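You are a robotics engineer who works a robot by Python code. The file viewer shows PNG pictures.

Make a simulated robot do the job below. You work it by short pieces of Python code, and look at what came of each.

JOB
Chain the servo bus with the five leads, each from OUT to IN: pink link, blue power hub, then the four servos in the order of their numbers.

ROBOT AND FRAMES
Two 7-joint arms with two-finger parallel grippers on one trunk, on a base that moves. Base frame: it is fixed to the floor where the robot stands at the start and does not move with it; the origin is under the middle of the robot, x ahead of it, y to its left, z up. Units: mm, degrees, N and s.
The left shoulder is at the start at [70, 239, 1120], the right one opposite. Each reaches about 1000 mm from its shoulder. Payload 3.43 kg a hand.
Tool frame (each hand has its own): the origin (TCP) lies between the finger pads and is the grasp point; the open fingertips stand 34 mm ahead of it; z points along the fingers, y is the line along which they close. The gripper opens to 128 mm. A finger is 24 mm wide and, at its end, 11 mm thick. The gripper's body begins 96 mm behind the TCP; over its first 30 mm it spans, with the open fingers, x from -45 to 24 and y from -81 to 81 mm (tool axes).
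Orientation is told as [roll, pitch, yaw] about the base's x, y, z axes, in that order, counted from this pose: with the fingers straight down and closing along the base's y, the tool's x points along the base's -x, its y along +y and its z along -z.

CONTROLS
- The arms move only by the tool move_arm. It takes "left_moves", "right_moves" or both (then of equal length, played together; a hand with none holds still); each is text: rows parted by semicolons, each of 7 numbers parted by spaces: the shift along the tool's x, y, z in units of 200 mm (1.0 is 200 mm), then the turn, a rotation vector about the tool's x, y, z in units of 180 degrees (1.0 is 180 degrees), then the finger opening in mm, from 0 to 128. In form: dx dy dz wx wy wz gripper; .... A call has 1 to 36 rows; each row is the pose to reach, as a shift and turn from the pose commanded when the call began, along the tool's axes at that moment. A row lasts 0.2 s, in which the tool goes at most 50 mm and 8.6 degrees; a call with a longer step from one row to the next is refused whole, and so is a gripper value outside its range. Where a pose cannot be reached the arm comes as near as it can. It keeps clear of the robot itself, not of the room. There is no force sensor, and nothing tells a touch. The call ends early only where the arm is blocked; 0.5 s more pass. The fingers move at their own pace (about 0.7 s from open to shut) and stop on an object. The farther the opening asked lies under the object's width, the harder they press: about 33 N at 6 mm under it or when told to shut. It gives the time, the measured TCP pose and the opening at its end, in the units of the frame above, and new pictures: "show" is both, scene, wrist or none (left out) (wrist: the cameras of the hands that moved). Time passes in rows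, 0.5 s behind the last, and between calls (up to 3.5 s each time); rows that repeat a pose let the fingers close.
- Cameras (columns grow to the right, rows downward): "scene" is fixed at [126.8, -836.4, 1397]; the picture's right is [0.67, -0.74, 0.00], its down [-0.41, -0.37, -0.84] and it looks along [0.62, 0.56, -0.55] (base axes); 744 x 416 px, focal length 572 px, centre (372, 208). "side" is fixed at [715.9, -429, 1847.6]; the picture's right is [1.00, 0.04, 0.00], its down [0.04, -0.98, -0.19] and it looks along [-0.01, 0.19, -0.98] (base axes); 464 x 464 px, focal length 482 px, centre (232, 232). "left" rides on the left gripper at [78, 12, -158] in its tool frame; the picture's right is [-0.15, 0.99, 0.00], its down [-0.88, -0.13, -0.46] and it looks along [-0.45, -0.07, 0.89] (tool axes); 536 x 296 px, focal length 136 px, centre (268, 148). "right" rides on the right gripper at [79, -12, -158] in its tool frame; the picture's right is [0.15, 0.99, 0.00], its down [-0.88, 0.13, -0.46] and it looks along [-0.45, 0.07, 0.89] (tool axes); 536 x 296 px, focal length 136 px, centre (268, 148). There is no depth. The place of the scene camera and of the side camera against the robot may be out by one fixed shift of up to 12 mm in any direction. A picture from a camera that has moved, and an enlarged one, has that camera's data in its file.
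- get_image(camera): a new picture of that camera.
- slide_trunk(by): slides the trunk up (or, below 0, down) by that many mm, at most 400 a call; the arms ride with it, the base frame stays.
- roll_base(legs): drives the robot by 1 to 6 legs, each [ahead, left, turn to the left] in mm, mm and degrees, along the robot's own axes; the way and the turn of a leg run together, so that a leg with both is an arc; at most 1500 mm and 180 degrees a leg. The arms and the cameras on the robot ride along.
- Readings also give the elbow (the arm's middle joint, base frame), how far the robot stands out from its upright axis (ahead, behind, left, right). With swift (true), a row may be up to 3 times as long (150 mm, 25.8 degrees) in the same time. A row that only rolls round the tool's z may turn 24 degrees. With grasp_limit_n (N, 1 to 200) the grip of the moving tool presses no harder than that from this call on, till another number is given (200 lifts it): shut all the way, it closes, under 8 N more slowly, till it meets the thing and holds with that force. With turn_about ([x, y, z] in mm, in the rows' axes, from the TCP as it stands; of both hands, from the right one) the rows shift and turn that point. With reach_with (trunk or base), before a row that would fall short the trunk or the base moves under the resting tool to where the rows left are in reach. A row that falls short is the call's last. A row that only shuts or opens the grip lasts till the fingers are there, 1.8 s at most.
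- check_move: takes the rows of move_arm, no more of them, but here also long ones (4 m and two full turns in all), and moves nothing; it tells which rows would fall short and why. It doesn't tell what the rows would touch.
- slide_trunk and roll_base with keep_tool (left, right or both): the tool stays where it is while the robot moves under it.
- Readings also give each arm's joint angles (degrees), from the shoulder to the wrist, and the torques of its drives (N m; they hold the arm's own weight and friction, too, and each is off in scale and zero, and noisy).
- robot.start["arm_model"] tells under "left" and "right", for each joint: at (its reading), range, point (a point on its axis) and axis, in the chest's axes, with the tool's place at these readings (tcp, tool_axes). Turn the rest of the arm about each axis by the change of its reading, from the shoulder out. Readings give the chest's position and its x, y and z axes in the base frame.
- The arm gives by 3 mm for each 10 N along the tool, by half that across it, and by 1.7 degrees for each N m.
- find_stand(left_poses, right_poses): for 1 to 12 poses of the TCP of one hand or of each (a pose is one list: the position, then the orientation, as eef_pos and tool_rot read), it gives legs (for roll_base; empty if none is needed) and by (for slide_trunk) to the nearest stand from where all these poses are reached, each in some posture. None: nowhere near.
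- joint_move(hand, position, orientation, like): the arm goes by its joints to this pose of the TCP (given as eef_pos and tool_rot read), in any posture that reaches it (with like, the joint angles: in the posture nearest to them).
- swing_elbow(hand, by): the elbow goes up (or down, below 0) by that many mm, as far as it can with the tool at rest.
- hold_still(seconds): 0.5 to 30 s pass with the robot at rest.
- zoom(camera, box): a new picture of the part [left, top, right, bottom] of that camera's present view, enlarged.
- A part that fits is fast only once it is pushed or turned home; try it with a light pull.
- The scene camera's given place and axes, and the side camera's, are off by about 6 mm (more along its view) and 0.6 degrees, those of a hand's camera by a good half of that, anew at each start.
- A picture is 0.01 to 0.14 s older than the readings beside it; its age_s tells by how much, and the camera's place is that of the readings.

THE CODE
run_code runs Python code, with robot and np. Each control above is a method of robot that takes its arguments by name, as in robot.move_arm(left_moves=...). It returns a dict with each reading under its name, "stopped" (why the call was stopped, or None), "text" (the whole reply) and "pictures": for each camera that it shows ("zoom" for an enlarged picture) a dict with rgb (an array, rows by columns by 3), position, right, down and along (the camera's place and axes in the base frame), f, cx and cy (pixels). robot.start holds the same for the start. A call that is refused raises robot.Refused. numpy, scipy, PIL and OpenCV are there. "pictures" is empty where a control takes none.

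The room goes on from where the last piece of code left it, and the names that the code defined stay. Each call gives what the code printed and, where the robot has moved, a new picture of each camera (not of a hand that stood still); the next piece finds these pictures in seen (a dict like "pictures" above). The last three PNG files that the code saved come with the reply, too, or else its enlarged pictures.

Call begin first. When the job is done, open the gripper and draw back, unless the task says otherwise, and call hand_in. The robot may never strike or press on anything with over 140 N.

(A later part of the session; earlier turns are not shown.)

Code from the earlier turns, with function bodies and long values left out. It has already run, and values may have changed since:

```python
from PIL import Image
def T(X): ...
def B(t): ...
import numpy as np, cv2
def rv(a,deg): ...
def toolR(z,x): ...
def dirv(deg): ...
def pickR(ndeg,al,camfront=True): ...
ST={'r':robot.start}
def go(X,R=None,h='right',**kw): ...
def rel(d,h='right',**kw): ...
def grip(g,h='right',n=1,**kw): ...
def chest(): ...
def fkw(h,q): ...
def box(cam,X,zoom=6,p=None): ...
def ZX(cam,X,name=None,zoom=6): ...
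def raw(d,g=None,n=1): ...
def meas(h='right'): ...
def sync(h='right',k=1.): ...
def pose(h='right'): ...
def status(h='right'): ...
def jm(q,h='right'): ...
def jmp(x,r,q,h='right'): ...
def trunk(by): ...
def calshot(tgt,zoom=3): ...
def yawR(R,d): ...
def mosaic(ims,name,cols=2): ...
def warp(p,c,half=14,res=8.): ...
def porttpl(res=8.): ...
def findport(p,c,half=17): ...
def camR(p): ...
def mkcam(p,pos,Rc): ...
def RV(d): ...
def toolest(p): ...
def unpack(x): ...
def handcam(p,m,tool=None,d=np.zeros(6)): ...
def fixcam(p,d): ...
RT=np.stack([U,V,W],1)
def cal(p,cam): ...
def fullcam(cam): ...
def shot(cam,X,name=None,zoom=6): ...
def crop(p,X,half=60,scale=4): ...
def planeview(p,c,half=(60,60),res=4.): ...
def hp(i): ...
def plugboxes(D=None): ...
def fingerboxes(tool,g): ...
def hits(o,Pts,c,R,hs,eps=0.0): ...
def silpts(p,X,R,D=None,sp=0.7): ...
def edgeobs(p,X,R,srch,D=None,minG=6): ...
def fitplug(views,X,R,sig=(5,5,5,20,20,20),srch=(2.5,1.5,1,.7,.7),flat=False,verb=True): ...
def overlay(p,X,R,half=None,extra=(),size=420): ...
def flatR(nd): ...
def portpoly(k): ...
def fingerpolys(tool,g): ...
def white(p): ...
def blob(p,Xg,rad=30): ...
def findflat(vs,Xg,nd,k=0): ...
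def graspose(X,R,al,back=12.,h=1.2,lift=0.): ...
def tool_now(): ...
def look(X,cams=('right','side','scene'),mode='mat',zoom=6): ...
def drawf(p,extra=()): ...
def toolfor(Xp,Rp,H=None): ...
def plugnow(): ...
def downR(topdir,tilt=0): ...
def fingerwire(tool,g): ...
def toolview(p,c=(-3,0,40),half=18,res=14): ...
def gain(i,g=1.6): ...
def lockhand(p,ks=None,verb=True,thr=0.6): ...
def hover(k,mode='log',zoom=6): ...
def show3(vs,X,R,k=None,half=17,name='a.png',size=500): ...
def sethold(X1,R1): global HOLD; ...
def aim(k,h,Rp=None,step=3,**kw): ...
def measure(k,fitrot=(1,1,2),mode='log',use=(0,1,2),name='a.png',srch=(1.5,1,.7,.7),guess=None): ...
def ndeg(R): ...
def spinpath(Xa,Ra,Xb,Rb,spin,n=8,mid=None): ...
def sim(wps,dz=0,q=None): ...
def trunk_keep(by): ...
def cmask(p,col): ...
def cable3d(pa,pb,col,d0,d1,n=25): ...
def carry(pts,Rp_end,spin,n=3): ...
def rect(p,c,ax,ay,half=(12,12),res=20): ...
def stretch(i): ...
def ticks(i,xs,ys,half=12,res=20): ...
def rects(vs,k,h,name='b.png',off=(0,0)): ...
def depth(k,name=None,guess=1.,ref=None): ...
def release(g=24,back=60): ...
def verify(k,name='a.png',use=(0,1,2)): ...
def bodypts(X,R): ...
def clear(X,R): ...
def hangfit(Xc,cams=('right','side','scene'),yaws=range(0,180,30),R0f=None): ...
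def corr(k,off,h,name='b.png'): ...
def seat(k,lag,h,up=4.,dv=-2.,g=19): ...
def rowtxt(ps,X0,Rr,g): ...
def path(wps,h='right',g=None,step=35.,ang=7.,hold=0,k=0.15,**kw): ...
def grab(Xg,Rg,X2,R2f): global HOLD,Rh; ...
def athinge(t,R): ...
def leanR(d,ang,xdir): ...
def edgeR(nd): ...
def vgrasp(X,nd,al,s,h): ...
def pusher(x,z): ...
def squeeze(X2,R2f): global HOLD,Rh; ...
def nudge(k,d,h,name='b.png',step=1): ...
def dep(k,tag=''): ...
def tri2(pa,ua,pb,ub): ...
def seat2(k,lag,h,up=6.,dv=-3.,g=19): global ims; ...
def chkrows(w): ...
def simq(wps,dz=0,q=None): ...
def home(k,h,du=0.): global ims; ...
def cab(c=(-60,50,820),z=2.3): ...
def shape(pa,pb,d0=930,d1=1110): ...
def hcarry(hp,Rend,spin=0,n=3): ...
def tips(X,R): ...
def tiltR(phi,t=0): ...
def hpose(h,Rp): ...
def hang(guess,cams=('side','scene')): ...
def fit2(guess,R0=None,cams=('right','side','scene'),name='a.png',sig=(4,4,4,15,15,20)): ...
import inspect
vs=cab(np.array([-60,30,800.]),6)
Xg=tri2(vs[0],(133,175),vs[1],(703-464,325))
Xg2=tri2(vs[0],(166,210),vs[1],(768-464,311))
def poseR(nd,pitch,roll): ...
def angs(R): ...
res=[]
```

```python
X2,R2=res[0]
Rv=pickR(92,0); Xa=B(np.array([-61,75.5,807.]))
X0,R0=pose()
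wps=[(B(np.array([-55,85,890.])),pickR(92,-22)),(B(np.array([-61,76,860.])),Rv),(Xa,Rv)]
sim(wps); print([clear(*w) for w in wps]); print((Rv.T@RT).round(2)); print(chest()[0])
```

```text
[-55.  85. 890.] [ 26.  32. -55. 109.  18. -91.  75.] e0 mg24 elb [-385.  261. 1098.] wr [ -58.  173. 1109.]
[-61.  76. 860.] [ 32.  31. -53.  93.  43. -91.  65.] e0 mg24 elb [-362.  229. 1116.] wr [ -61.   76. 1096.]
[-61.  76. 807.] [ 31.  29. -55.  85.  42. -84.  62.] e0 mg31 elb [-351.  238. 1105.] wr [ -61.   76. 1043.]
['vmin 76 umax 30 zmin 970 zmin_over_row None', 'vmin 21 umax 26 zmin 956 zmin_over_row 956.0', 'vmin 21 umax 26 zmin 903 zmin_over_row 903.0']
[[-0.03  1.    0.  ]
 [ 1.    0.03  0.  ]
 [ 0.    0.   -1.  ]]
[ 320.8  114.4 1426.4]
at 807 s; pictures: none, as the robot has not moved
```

```python
path(wps[:2],g=44,step=15); go(B(np.array([-61,75.5,819.])),Rv,step=10); status()
vs=cab(np.array([-70,65,775.]),10)
```

```text
time_s: 809.0
left_eef_pos: [611.8, 295.5, 867.1]
left_tool_rot: [-0.1, 0.3, -24.8]
left_gripper_width: 19.6
left_joint angles: [-34.8, 9.3, 2.9, 137.8, 9.6, -102.8, 4.8]
left_joint torques: [-6.83, 1.24, 0.19, 8.71, -0.05, 0.07, -0.36]
left_elbow: [317.2, 454.2, 1063.6]
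right_eef_pos: [725.4, -303.7, 859.7]
right_tool_rot: [0.1, 0.0, -44.8]
right_gripper_width: 44.1
right_joint angles: [30.0, 29.6, -49.2, 93.6, 41.1, -92.7, 63.8]
right_joint torques: [18.56, 3.81, 5.92, 7.31, 0.17, -0.17, 0.06]
right_elbow: [397.3, -391.5, 1102.3]
right joints allow a turn about the tool's z of: [150.0, -260.0]
trunk travel left (down, up): [-908.0, 32.0]
robot x, y, heading: [318.0, 112.7, -24.5]
stands out: [597.0, 299.0, 371.0, 517.0]
chest position: [321.5, 112.1, 1426.6]
chest axes: [[0.9102, -0.4143, -0.0017], [0.4143, 0.9102, 0.0002], [0.0014, -0.0009, 1.0]]
Traceback (most recent call last):
  File "code228", line 1, in <module>
    path(wps[:2],g=44,step=15); go(B(np.array([-61,75.5,819.])),Rv,step=10); status()
    ~~~~^^^^^^^^^^^^^^^^^^^^^^
RuntimeError: far from aim
at 809 s; pictures: scene, right, side
```

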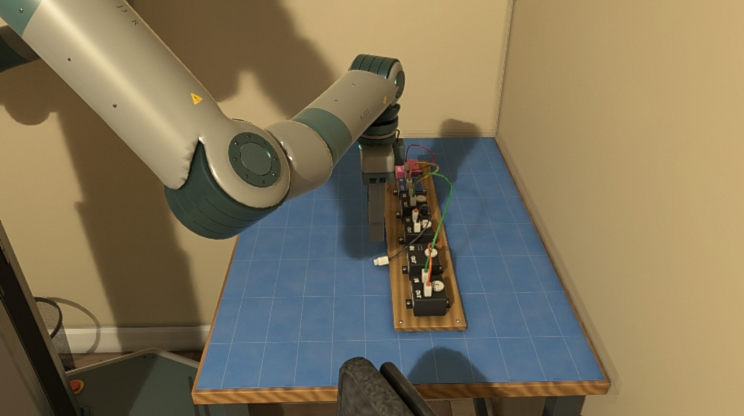

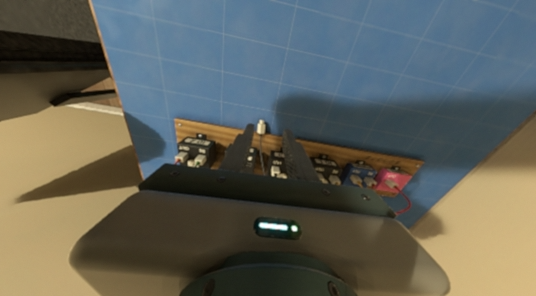

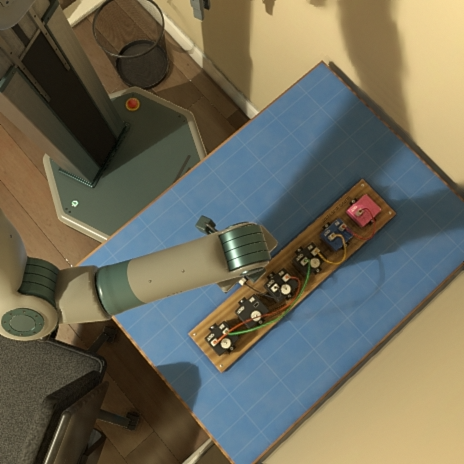

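```python
status(); print(T(meas()[0]), ST['r']['stopped']); print(T(wps[1][0]))
```

```text
r t 809.0 T [-60.22  76.35 859.7 ] err [0. 0. 0.] [0. 0. 0.] z [-0.51 -0.51 -0.7 ] g 44.1 q [ 30.  30. -49.  94.  41. -93.  64.] elb [-359.  239. 1102.]
[-60.22  76.35 859.7 ] None
[-61.  76. 860.]
at 809 s; pictures: none, as the robot has not moved
```

```python
import types
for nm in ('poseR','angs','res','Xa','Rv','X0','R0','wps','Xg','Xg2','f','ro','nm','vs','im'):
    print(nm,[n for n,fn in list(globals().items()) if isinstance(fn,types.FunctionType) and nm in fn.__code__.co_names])
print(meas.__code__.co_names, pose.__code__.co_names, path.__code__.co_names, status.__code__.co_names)
print({k_:type(v) for k_,v in ST.items()})
```

```text
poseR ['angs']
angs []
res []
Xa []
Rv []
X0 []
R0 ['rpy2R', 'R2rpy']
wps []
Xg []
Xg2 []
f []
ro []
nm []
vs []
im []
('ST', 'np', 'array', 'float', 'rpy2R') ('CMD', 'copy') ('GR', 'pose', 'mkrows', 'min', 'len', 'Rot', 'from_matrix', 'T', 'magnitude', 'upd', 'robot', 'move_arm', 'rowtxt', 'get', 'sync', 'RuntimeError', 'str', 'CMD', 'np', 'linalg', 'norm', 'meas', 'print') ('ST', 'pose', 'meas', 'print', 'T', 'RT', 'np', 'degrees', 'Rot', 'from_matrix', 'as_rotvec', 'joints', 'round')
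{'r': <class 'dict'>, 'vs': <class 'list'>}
at 809 s; pictures: none, as the robot has not moved
```

```python
R0=np.diag([-1.,1.,-1.])
print((meas()[1].T@RT).round(3))
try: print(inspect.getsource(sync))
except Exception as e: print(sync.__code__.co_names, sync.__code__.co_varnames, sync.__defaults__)
sync(); status()
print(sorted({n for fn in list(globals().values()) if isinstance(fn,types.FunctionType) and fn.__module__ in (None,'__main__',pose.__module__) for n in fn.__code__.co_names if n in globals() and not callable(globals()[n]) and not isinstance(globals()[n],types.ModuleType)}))
```

```text
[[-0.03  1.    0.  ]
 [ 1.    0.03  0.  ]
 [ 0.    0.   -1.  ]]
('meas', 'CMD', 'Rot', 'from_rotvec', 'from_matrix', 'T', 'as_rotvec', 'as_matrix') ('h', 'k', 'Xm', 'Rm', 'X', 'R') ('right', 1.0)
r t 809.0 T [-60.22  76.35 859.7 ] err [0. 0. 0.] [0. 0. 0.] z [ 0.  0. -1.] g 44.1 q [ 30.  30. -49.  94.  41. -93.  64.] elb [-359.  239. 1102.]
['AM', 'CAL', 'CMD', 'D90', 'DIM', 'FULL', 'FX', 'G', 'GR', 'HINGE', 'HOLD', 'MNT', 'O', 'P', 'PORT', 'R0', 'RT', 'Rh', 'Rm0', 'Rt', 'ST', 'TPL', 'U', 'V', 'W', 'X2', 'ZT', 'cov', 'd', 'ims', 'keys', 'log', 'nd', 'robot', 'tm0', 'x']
at 809 s; pictures: none, as the robot has not moved
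```

```python
go(B(np.array([-61,75.5,819.])),Rv,step=10); status()
vs=cab(np.array([-70,65,775.]),10)
```

```text
r t 810.6 T [-60.98  75.53 819.15] err [0.13 0.17 0.85] [-0.08 -0.    0.15] z [ 0. -0. -1.] g 44.1 q [ 29.  28. -50.  88.  39. -88.  61.] elb [-353.  244. 1095.]
at 811 s; pictures: scene, right, side, b.png
```

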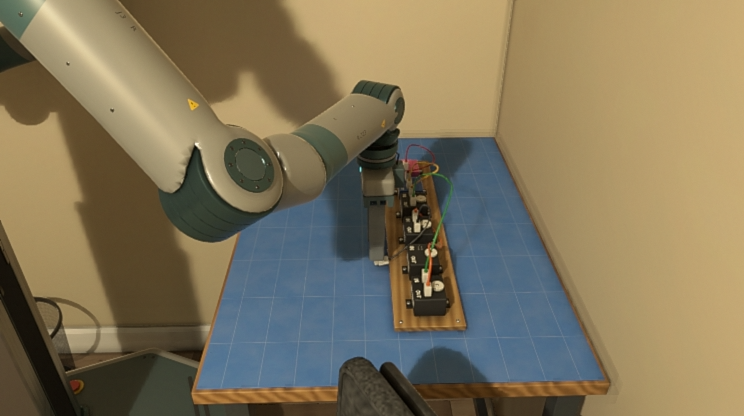

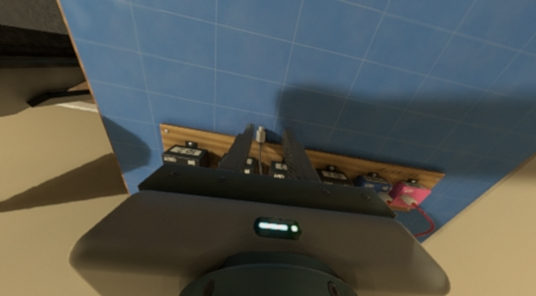

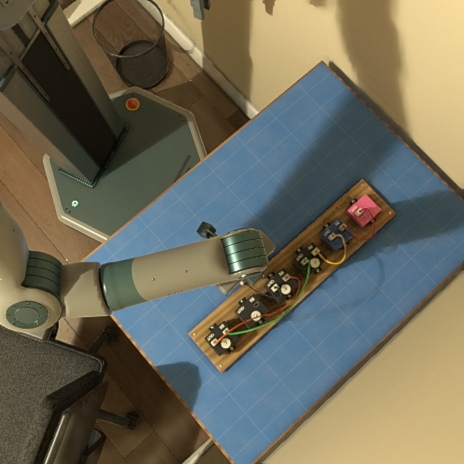

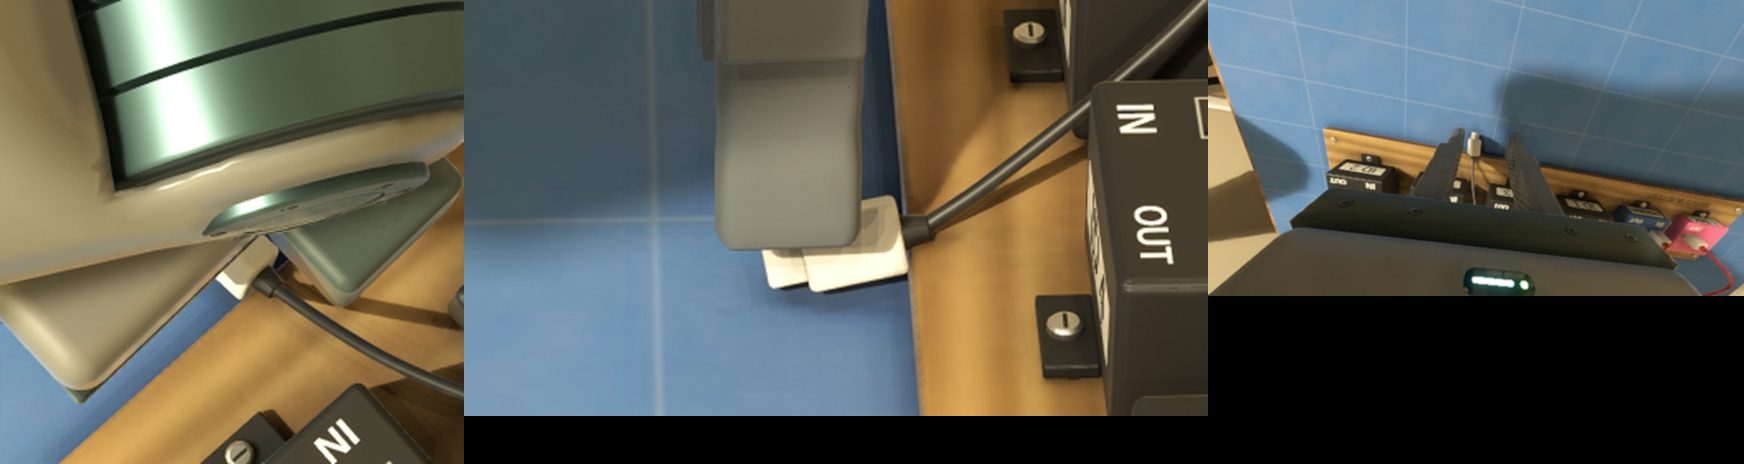

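```python
def hz(c,half=28,size=420):
    v=look(B(np.array(c,float)),cams=('right',))[0]
    return v
go(B(np.array([-61,74.5,806.3])),Rv,step=5); status()
ims=[]
def snap(tag,c=(-68,66,770)):
    vv=look(B(np.array(c,float)),cams=('right',),mode='log')[0]
    im=np.ascontiguousarray(cv2.resize(vv['rgb'],None,fx=2,fy=2,interpolation=cv2.INTER_CUBIC)); cv2.putText(im,tag,(5,25),0,.8,(0,255,0),2); ims.append(im)
snap('0')
rel([7,0,0],step=2,k=0); snap('7')
rel([3,0,0],step=1.5,k=0); snap('10')
rel([3,0,0],step=1.5,k=0); snap('13')
print(ims[0].shape); mosaic(ims,'a.png',2)
```

```text
r t 811.6 T [-61.06  74.39 806.33] err [-0.37 -0.61  0.17] [0.   0.   0.15] z [-0. -0. -1.] g 44.1 q [ 29.  28. -51.  85.  39. -85.  60.] elb [-348.  249. 1097.]
(592, 1072, 3)
at 814 s; pictures: scene, right, side
```

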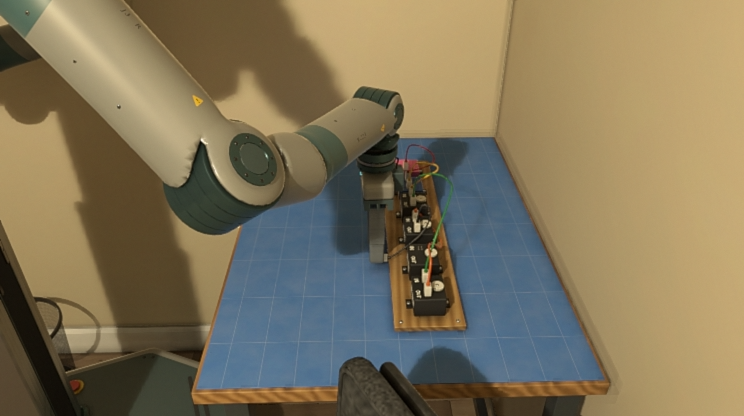

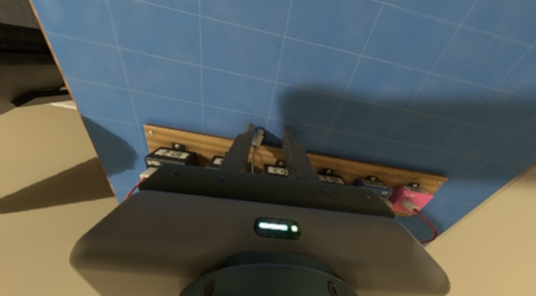

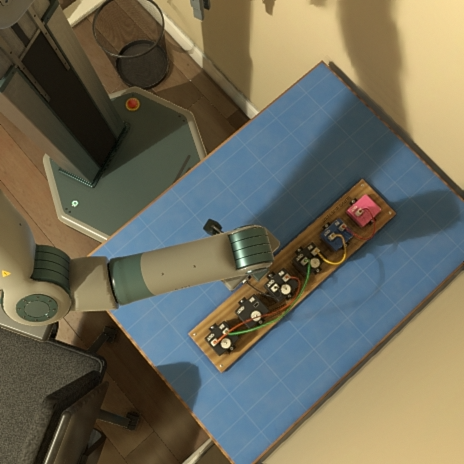

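```python
Image.fromarray(np.vstack([np.hstack([i[:,200:872] for i in ims[:2]]),np.hstack([i[:,200:872] for i in ims[2:]])]).astype(np.uint8)).save('a.png')
```

```text
at 814 s; pictures: a.png
```

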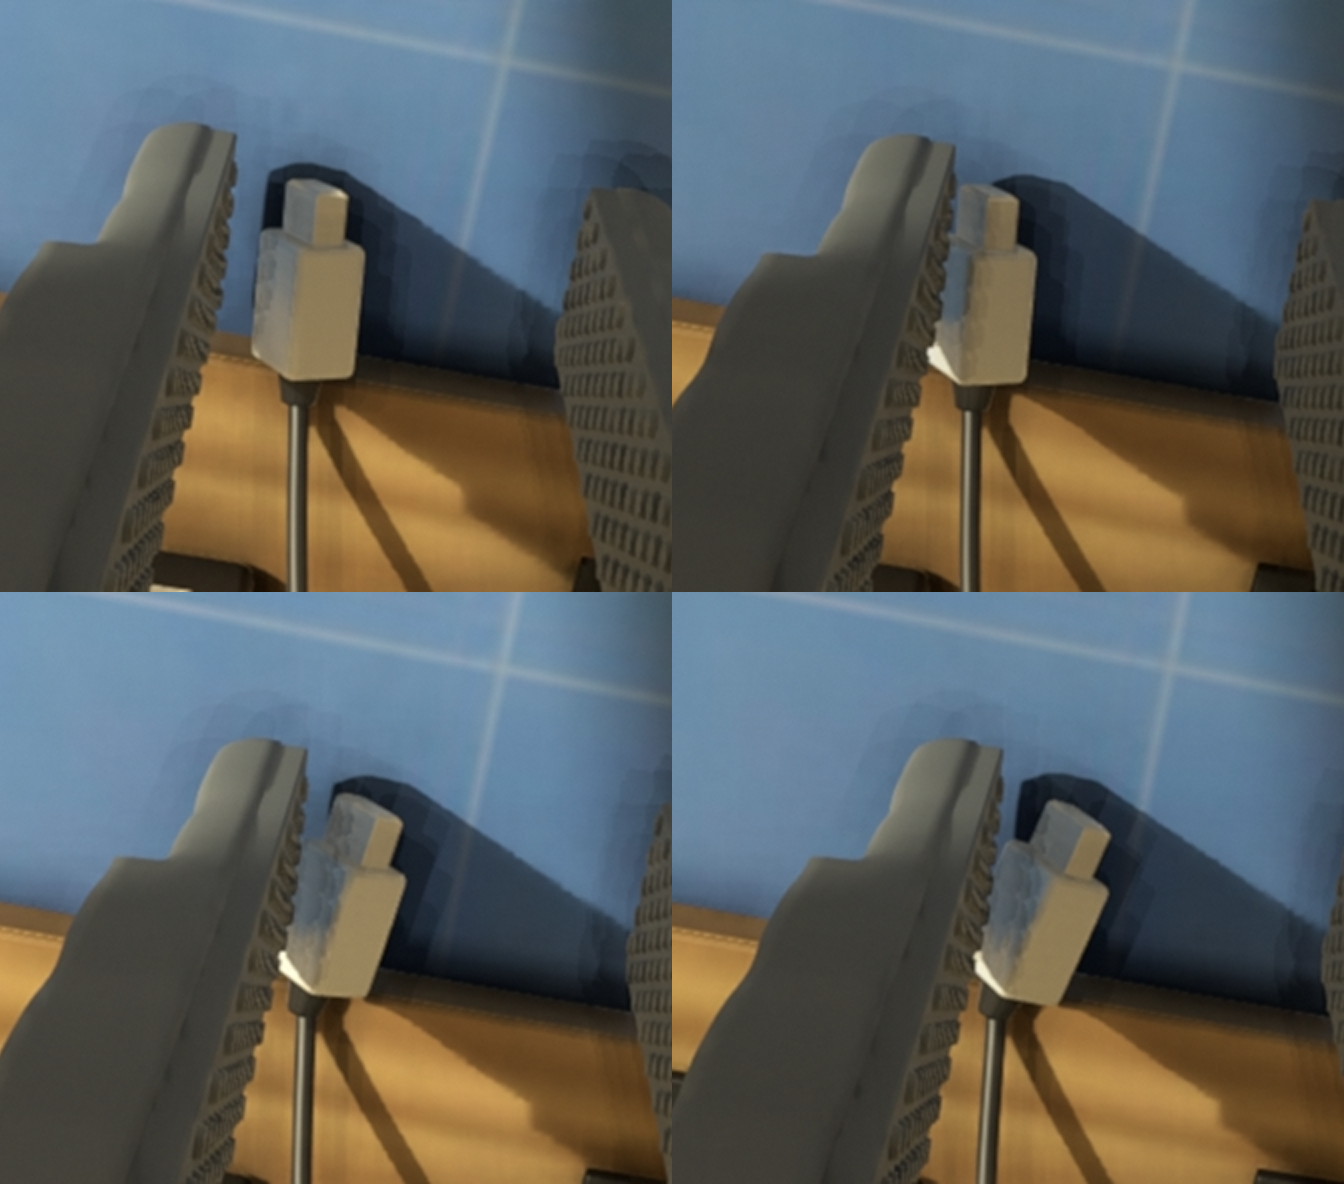

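```python
rel([-4,0,2],step=2,k=0); snap('back'); rel([0,0,15],step=5,k=0)
go(B(np.array([-55,100,880.])),pickR(92,-25),step=15); status()
X2,R2=fit2(np.array([-66,70.5,767.]),poseR(75,10,-55),sig=(4,4,4,25,15,15)); print(T(X2),angs(R2))
vs=cab(np.array([-60,30,800.]),6)
```

```text
r t 818.2 T [-55.41  99.99 880.11] err [-2.31 -0.08  0.6 ] [-0.08 -0.08  0.18] z [ 0.02 -0.42 -0.91] g 44.1 q [ 23.  32. -57. 111.  12. -90.  77.] elb [-389.  276. 1090.]
plug [-61.66  70.52 767.72] n [ 0.24  0.96 -0.16] w [-0.55 -0.   -0.83]  right:98/0.13/0.03 side:100/0.14/-0.05 scene:106/0.04/-0.03
normal az 159.8
[-61.66  70.52 767.72] [ 75.6   9.4 -57.8]
at 818 s; pictures: scene, right, side, a.png, b.png
```

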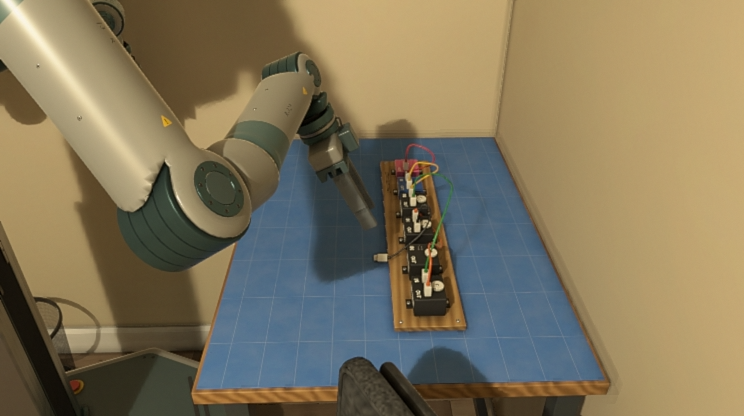

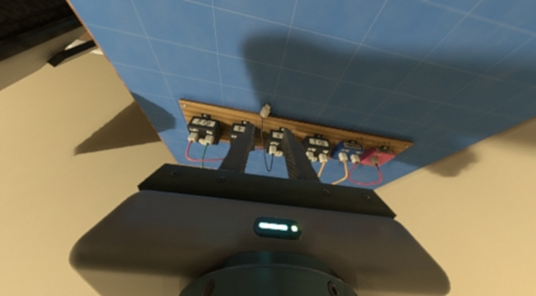

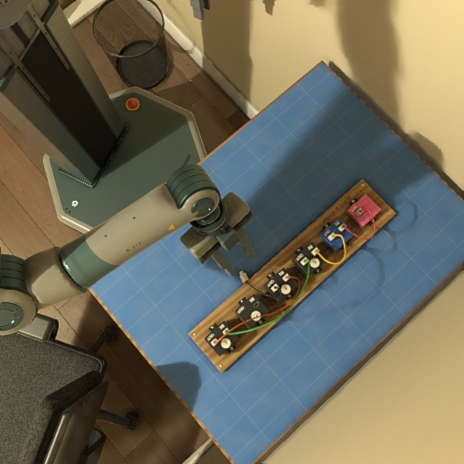

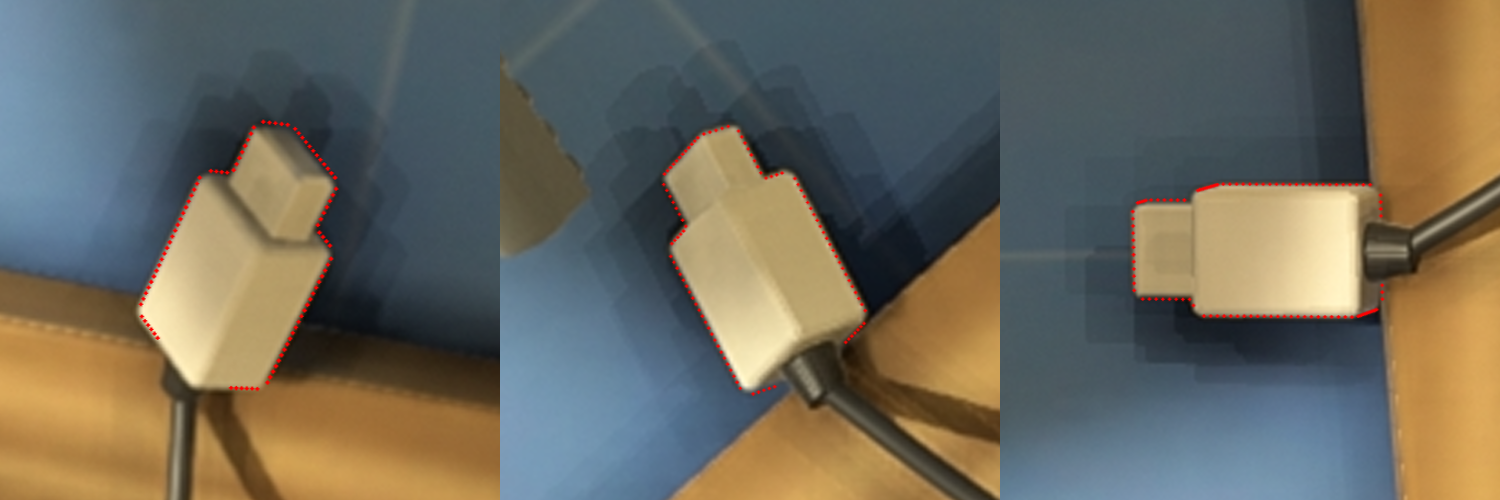

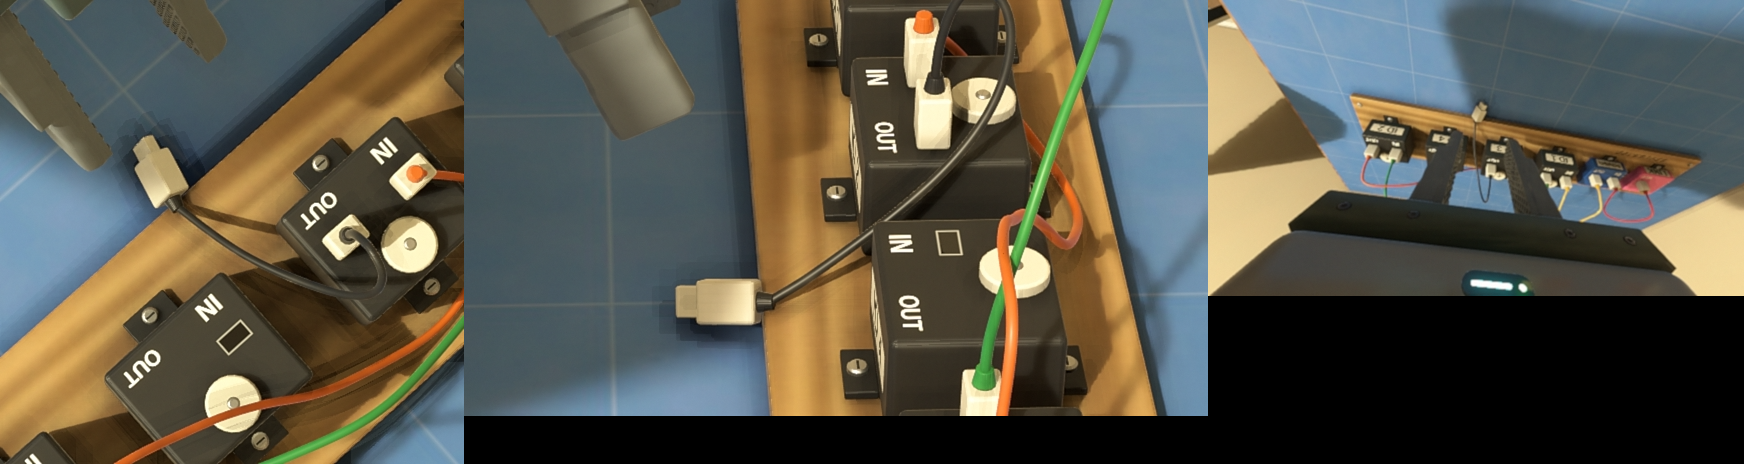

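```python
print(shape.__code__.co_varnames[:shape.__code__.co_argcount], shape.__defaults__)
vs=cab(np.array([-50,15,812.]),7)
```

```text
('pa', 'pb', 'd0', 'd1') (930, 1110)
at 818 s; pictures: b.png
```

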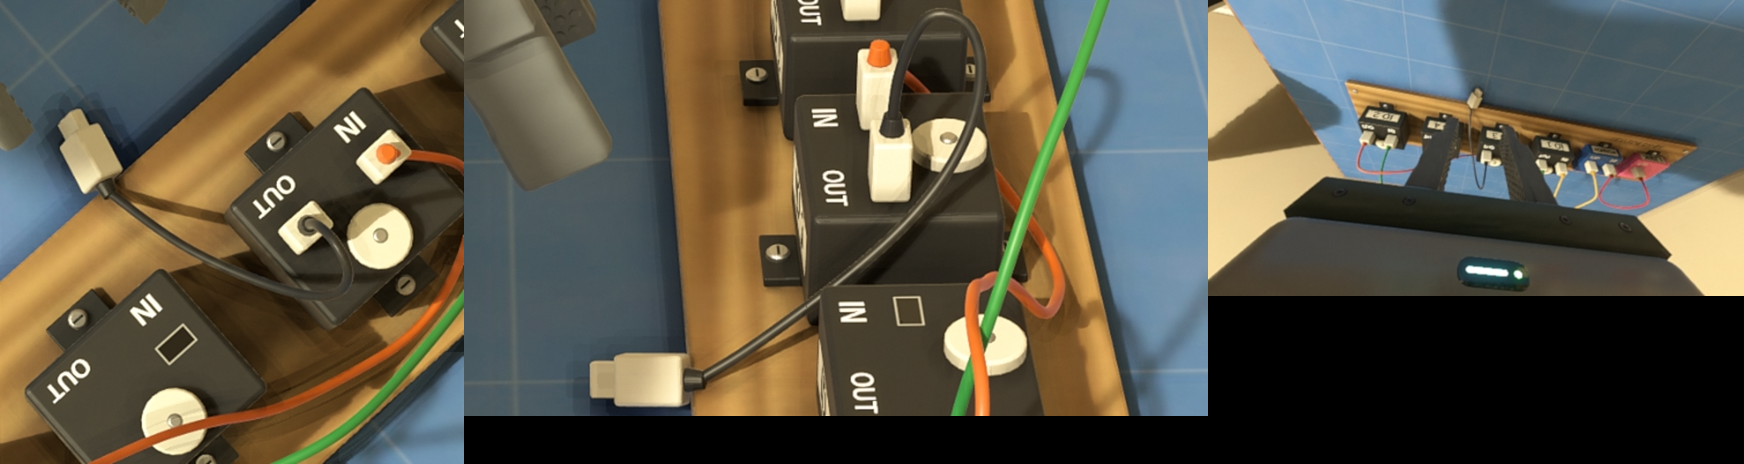

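```python
from scipy.interpolate import splprep, splev
def curve(pts,n=400):
    tck,_=splprep(np.array(pts,float).T,s=0,k=2); return np.array(splev(np.linspace(0,1,n),tck)).T
def ray(p,u):
    dd=np.array(p['along'])+np.array(p['right'])*(u[0]-p['cx'])/p['f']+np.array(p['down'])*(u[1]-p['cy'])/p['f'];return np.array(p['position']),dd/np.linalg.norm(dd)
ca=curve([(310,224),(322,229),(338,248),(347,272),(340,288),(318,294),(280,289),(230,272),(180,246),(140,219),(108,194)])
cb=curve([(892,116),(898,72),(912,32),(938,13),(964,24),(980,58),(974,120),(945,182),(890,242),(822,298),(760,343),(704,378)])-[464,0]
ra=[ray(vs[0],u) for u in ca]; rb=[ray(vs[1],u) for u in cb]
Da=np.array([r_[1] for r_ in ra]); Db=np.array([r_[1] for r_ in rb]); oa=ra[0][0]; ob=rb[0][0]
Cr=np.cross(Da[:,None],Db[None]); Dm=np.abs(Cr@(oa-ob))/np.linalg.norm(Cr,axis=2)
acc=np.full((401,401),1e9);acc[0,0]=0
for i in range(400):
    for j in range(400): acc[i+1,j+1]=Dm[i,j]+min(acc[i,j],acc[i,j+1]+.02,acc[i+1,j]+.02)
i=j=400;pp=[]
while i>0 and j>0:
    pp.append((i-1,j-1)); m=np.argmin([acc[i-1,j-1],acc[i-1,j]+.02,acc[i,j-1]+.02]); i-=m!=2; j-=m!=1
P3=[]
for i,j in pp[::-1][::30]+[pp[0]]:
    A_=np.zeros((3,3));b_=np.zeros(3)
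    for o_,d_ in (ra[i],rb[j]): M_=np.eye(3)-np.outer(d_,d_);A_+=M_;b_+=M_@o_
    P3.append(T(np.linalg.solve(A_,b_)))
P3=np.array(P3);print(P3.round());print(np.linalg.norm(np.diff(P3,axis=0),axis=1).sum())
```

```text
[[-32.  -0. 828.]
 [-33.  -1. 843.]
 [-34.  -5. 856.]
 [-35. -12. 860.]
 [-38. -19. 855.]
 [-41. -20. 845.]
 [-42. -19. 831.]
 [-47. -14. 821.]
 [-51.  -8. 814.]
 [-55.  -1. 808.]
 [-58.   5. 803.]
 [-60.  13. 798.]
 [-62.  20. 792.]
 [-64.  28. 786.]
 [-66.  36. 781.]
 [-67.  44. 775.]
 [-67.  49. 772.]]
166.43502304356025
at 818 s; pictures: none, as the robot has not moved
```

```python
def handR(nd,lean,roll):
    """vertical hand over a plug of heading nd, leaning 'lean' toward the tail, rolled about the plug's axis (+ toward +u for heading 90)"""
    F=poseR(nd,0,roll); a=np.radians(lean); return toolR(F[:,0]*np.sin(a)-F[:,2]*np.cos(a),F[:,0]*np.cos(a)+F[:,2]*np.sin(a))
Rg=handR(84,0,12); print((Rg.T@RT).round(2))
cen=X2-5*R2[:,0]; tipc=cen+dirv(84)*3.0; print(T(cen),T(tipc))
tipc=tipc+Rg[:,2]*((tipc[2]-765.7)/-Rg[2,2]); Xgr=tipc-34*Rg[:,2]
def fcorners(X,R,g): return T(X+np.array([[x_,s_*y_,34] for x_ in (-12,12) for s_ in (-1,1) for y_ in (g/2,g/2+11)])@R.T).round(1)
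print(fcorners(Xgr,Rg,21))
wp=[(Xgr-40*Rg[:,2],Rg),(Xgr,Rg)]
for ro_,p_ in ((0,[-60,90,785]),(-25,[-55,105,785]),(-50,[-50,115,782])):
    Rr=handR(88,0,ro_); wp.append((B(np.array(p_,float))-32*Rr[:,2],Rr))
sim(wp); print([clear(*w_) for w_ in wp])
```

```text
[[ 0.1   0.99 -0.  ]
 [ 0.97 -0.1  -0.21]
 [-0.21  0.02 -0.98]]
[-62.88  65.74 768.54] [-62.57  68.72 768.54]
[[-74.6  57.9 767.9]
 [-85.3  59.  770.2]
 [-54.2  55.8 763.5]
 [-43.5  54.7 761.2]
 [-72.1  81.8 767.9]
 [-82.8  82.9 770.2]
 [-51.7  79.6 763.5]
 [-41.   78.5 761.2]]
[-48.  67. 838.] [ 35.  22. -54.  80.  36. -99.  71.] e0 mg16 elb [-293.  224. 1107.] wr [   1.   62. 1069.]
[-56.  68. 799.] [ 34.  21. -56.  75.  36. -93.  69.] e0 mg22 elb [-292.  230. 1102.] wr [  -7.   63. 1030.]
[-60.  90. 817.] [ 29.  29. -54.  89.  40. -86.  68.] e0 mg29 elb [-356.  245. 1101.] wr [ -60.   90. 1053.]
[-69. 105. 814.] [ 18.  38. -46.  94.  53. -60.  57.] e0 mg50 elb [-442.  293. 1102.] wr [-168.  109. 1028.]
[-74. 116. 803.] [ 10.  41. -42.  85.  91. -37.  19.] e0 mg59 elb [-477.  332. 1100.] wr [-255.  122.  954.]
['vmin 6 umax 72 zmin 914 zmin_over_row 914.0', 'vmin 7 umax 64 zmin 875 zmin_over_row 875.0', 'vmin 35 umax 27 zmin 913 zmin_over_row 913.0', 'vmin 53 umax -30 zmin 865 zmin_over_row None', 'vmin 66 umax -92 zmin 798 zmin_over_row None']
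at 818 s; pictures: none, as the robot has not moved
```

```python
def snap(tag,c=None,cams=('right','scene')):
    if c is None:
        X_,R_=pose(); c=T(X_+34*R_[:,2])
    out=[]
    for vv in look(B(np.array(c,float)),cams=cams,mode='log'):
        a_=vv['rgb']; h_,w_=a_.shape[:2]; a_=a_[:,(w_-h_)//2:(w_+h_)//2] if w_>h_ else a_
        out.append(cv2.resize(np.ascontiguousarray(a_),(400,400),interpolation=cv2.INTER_CUBIC))
    im_=np.ascontiguousarray(np.vstack(out)); cv2.putText(im_,tag,(5,25),0,.8,(0,255,0),2); ims.append(im_)
def flush(name='a.png'):
    Image.fromarray(np.hstack(ims).astype(np.uint8)).save(name)
ims=[]
path([wp[0]],g=21,step=15); go(Xgr-14*Rg[:,2],Rg,step=8); status(); snap('14 up',T(cen)); flush()
```

```text
r t 821.0 T [-53.54  67.84 813.02] err [-1.67  0.58  2.08] [-0.06  0.26 -0.11] z [-0.21  0.02 -0.98] g 21.0 q [ 32.  20. -51.  78.  32. -98.  68.] elb [-292.  237. 1092.]
at 821 s; pictures: scene, right, side, a.png
```

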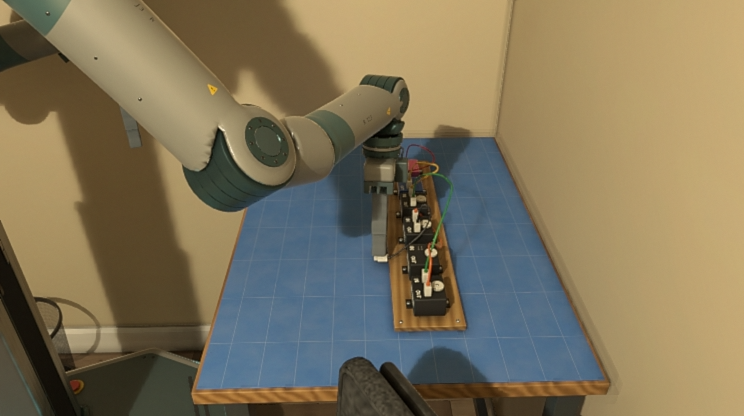

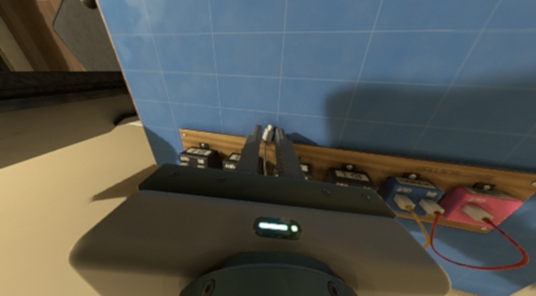

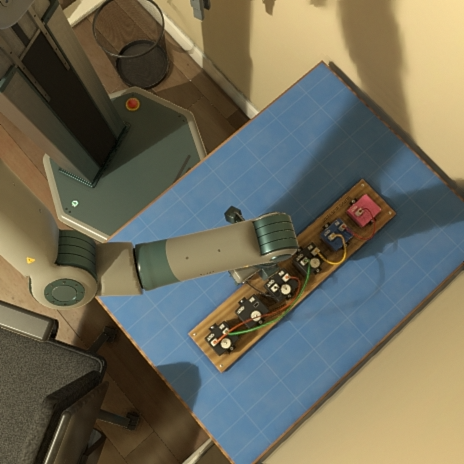

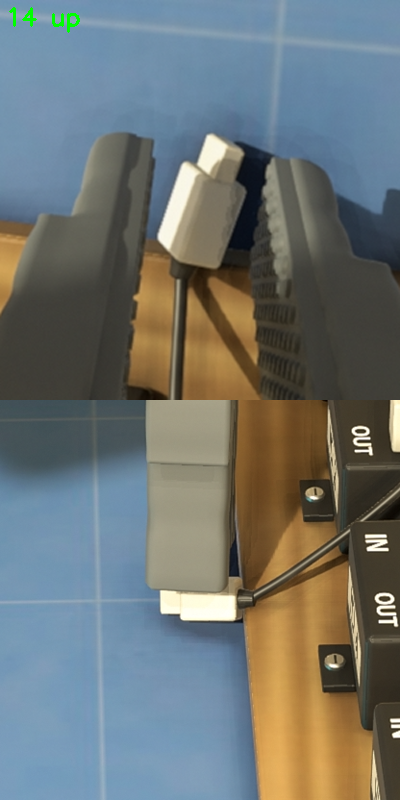

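```python
ims=[]
go(Xgr+[0,0,.3],Rg,step=5); status(); snap('down',T(cen)); grip(16); snap('16',T(cen)); grip(12); snap('12',T(cen)); grip(7); status(); snap('7',T(cen)); flush()
```

```text
r t 822.1 T [-56.16  67.98 799.29] err [-0.09 -0.37  0.21] [-0.13  0.36 -0.19] z [-0.21  0.02 -0.98] g 21.0 q [ 32.  20. -51.  76.  32. -96.  68.] elb [-289.  244. 1091.]
r t 823.9 T [-56.16  67.98 799.29] err [-0.3  -0.44  0.51] [ 0.11 -0.17 -0.19] z [-0.21  0.02 -0.98] g 9.2 q [ 32.  20. -51.  76.  32. -96.  67.] elb [-292.  241. 1089.]
at 824 s; pictures: scene, right, side, a.png
```

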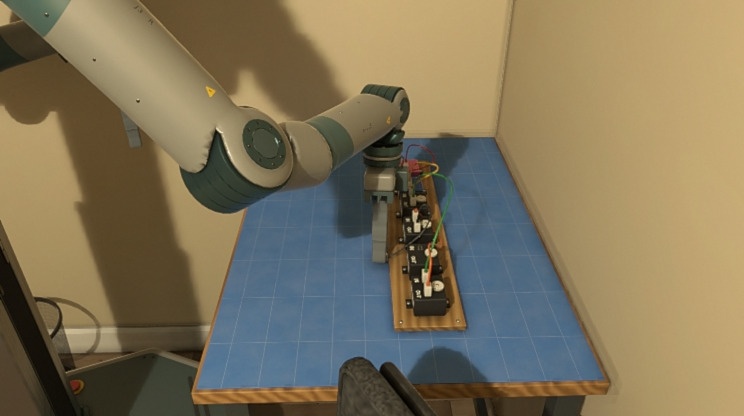

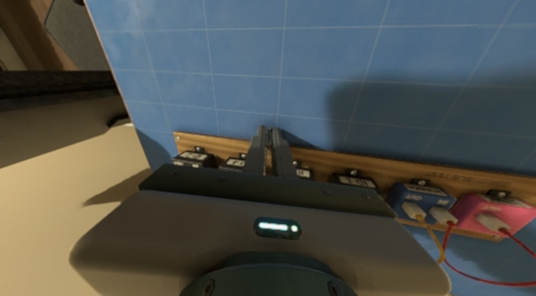

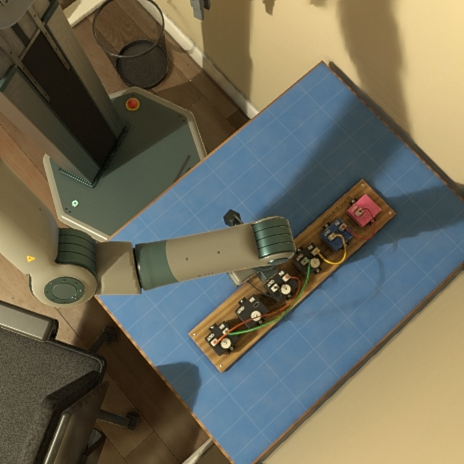

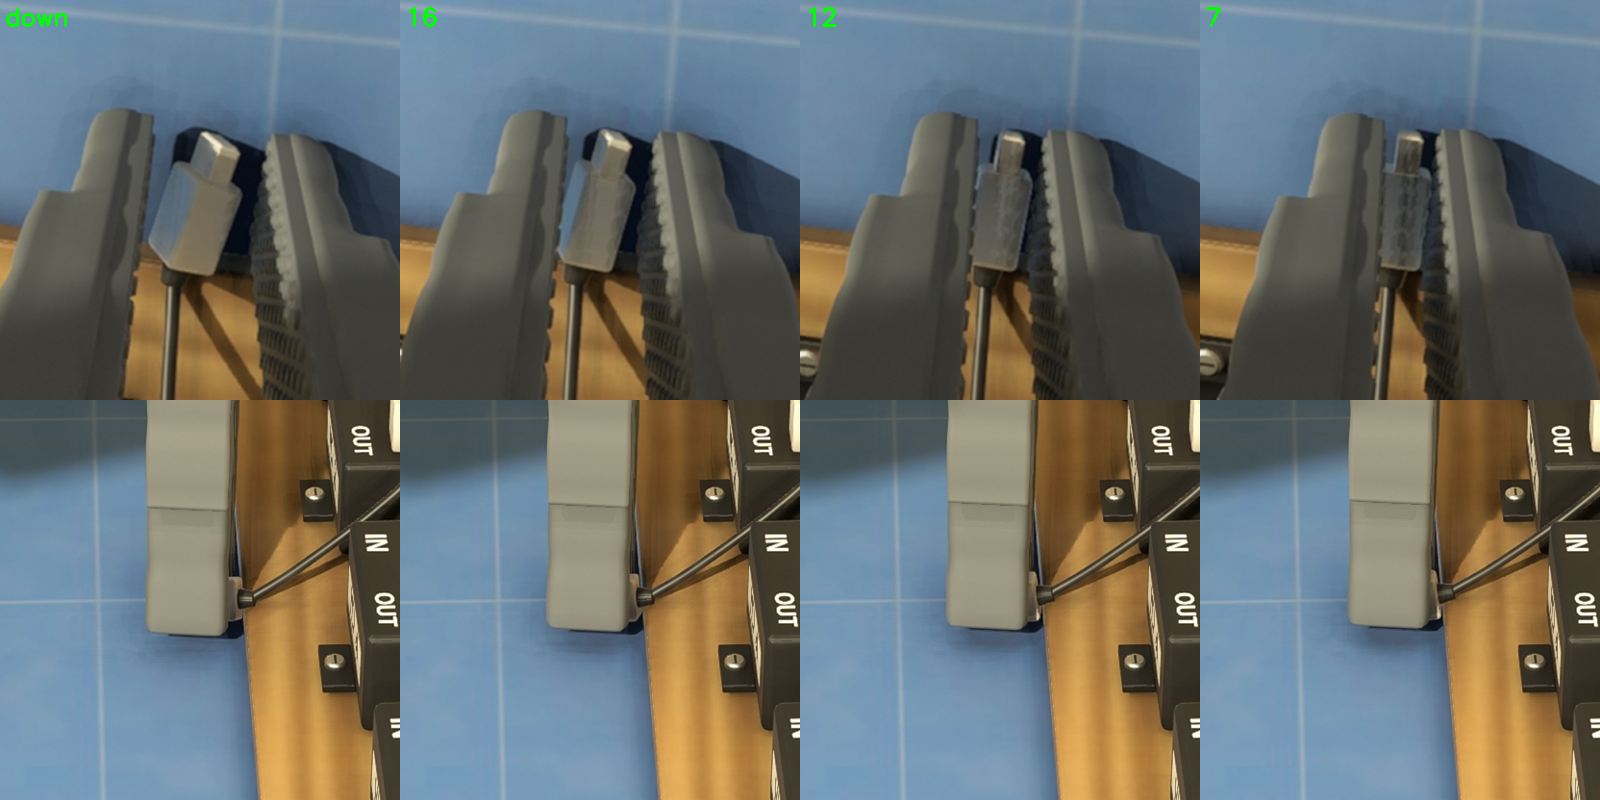

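```python
def tipgo(p_,nd_,lean,ro_,step=8,**kw):
    Rr=handR(nd_,lean,ro_); go(B(np.array(p_,float))-32*Rr[:,2],Rr,step=step,**kw)
def views(tag,c=(-50,30,812.),z=6):
    v_=cab(np.array(c,float),z); im_=np.array(Image.open('b.png'))[:,:1208,:3].copy(); cv2.putText(im_,tag,(5,25),0,.8,(0,255,0),2); ims.append(im_); return v_
def vflush(name='b.png'): Image.fromarray(np.vstack(ims)).save(name)
ims=[]
tipgo([-62,74,776],84,0,10,step=4); tipgo([-62,85,785],88,0,-10); views('1')
tipgo([-62,100,788],90,0,-35); status(); vs=views('2'); vflush()
```

```text
r t 827.6 T [-80.33  99.79 814.38] err [ 0.15 -1.17  0.92] [-0.    0.    0.15] z [ 0.57  0.   -0.82] g 9.2 q [ 11.  37. -34.  91.  64. -56.  39.] elb [-452.  324. 1085.]
at 828 s; pictures: scene, right, side, b.png
```

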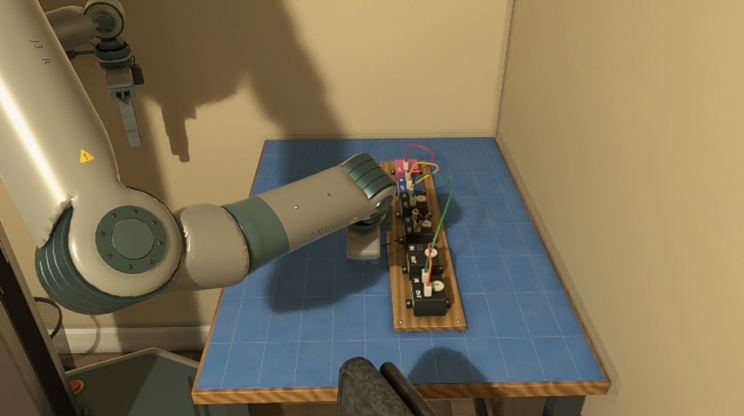

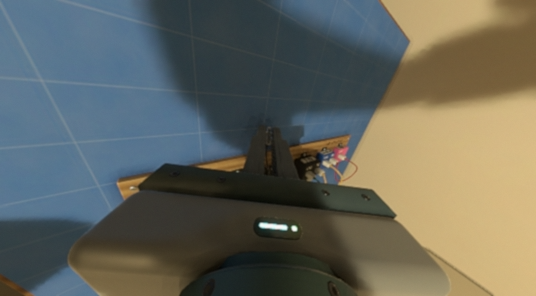

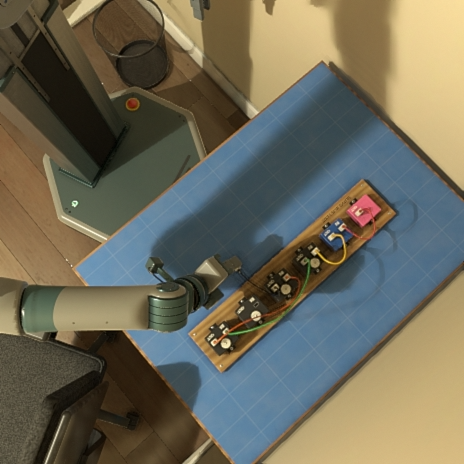

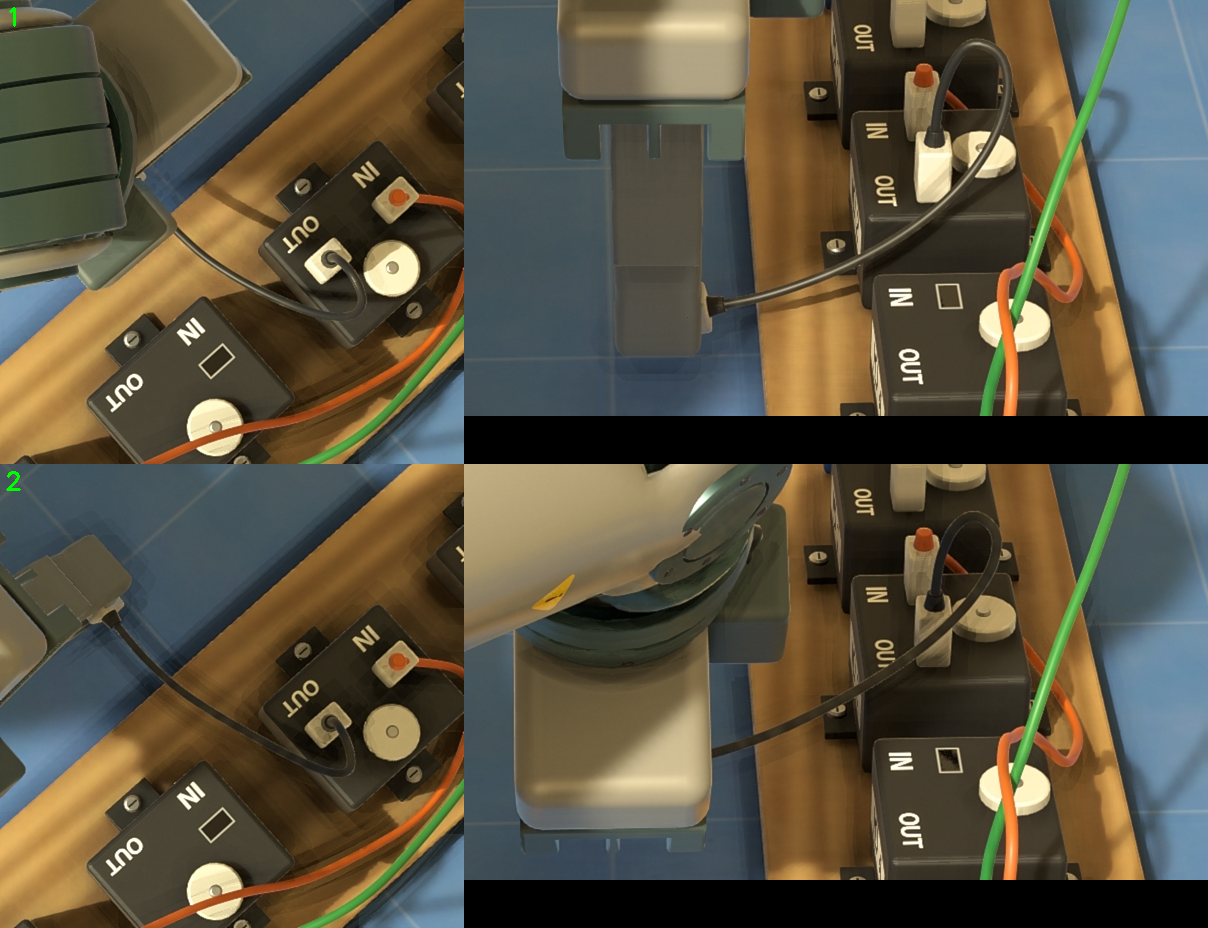

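```python
Rr=handR(90,0,-58); Xr=B(np.array([-62,100,779.]))-34*Rr[:,2]
print(clear(Xr,Rr), fcorners(Xr,Rr,17)[:,2].min()); sim([(Xr+[0,0,10],Rr),(Xr,Rr)])
ims=[]
go(Xr+[0,0,10],Rr,step=8); status(); go(Xr,Rr,step=4); status(); views('3',(-55,50,800)); vflush(); ims=[]; snap('held',cams=('right','side')); flush()
```

```text
vmin 45 umax -127 zmin 775 zmin_over_row None 762.5
[-91. 100. 807.] [  5.  35. -26.  77. 101. -50.  -0.] e0 mg58 elb [-454.  360. 1074.] wr [-291.  100.  932.]
[-91. 100. 797.] [  5.  33. -25.  74. 101. -51.  -2.] e0 mg56 elb [-446.  362. 1069.] wr [-291.  100.  922.]
r t 829.2 T [-91.01  99.95 806.95] err [-1.01 -0.29 -0.35] [ 0.09 -0.08  0.06] z [ 0.85  0.   -0.53] g 9.2 q [  4.  33. -23.  78.  98. -52.   0.] elb [-448.  368. 1069.]
r t 830.1 T [-91.    99.92 796.73] err [-0.94 -0.47 -1.63] [ 0.17 -0.08  0.06] z [ 0.85  0.   -0.53] g 9.2 q [  4.  32. -23.  75.  99. -52.  -2.] elb [-442.  365. 1065.]
at 830 s; pictures: scene, right, side, b.png, a.png
```

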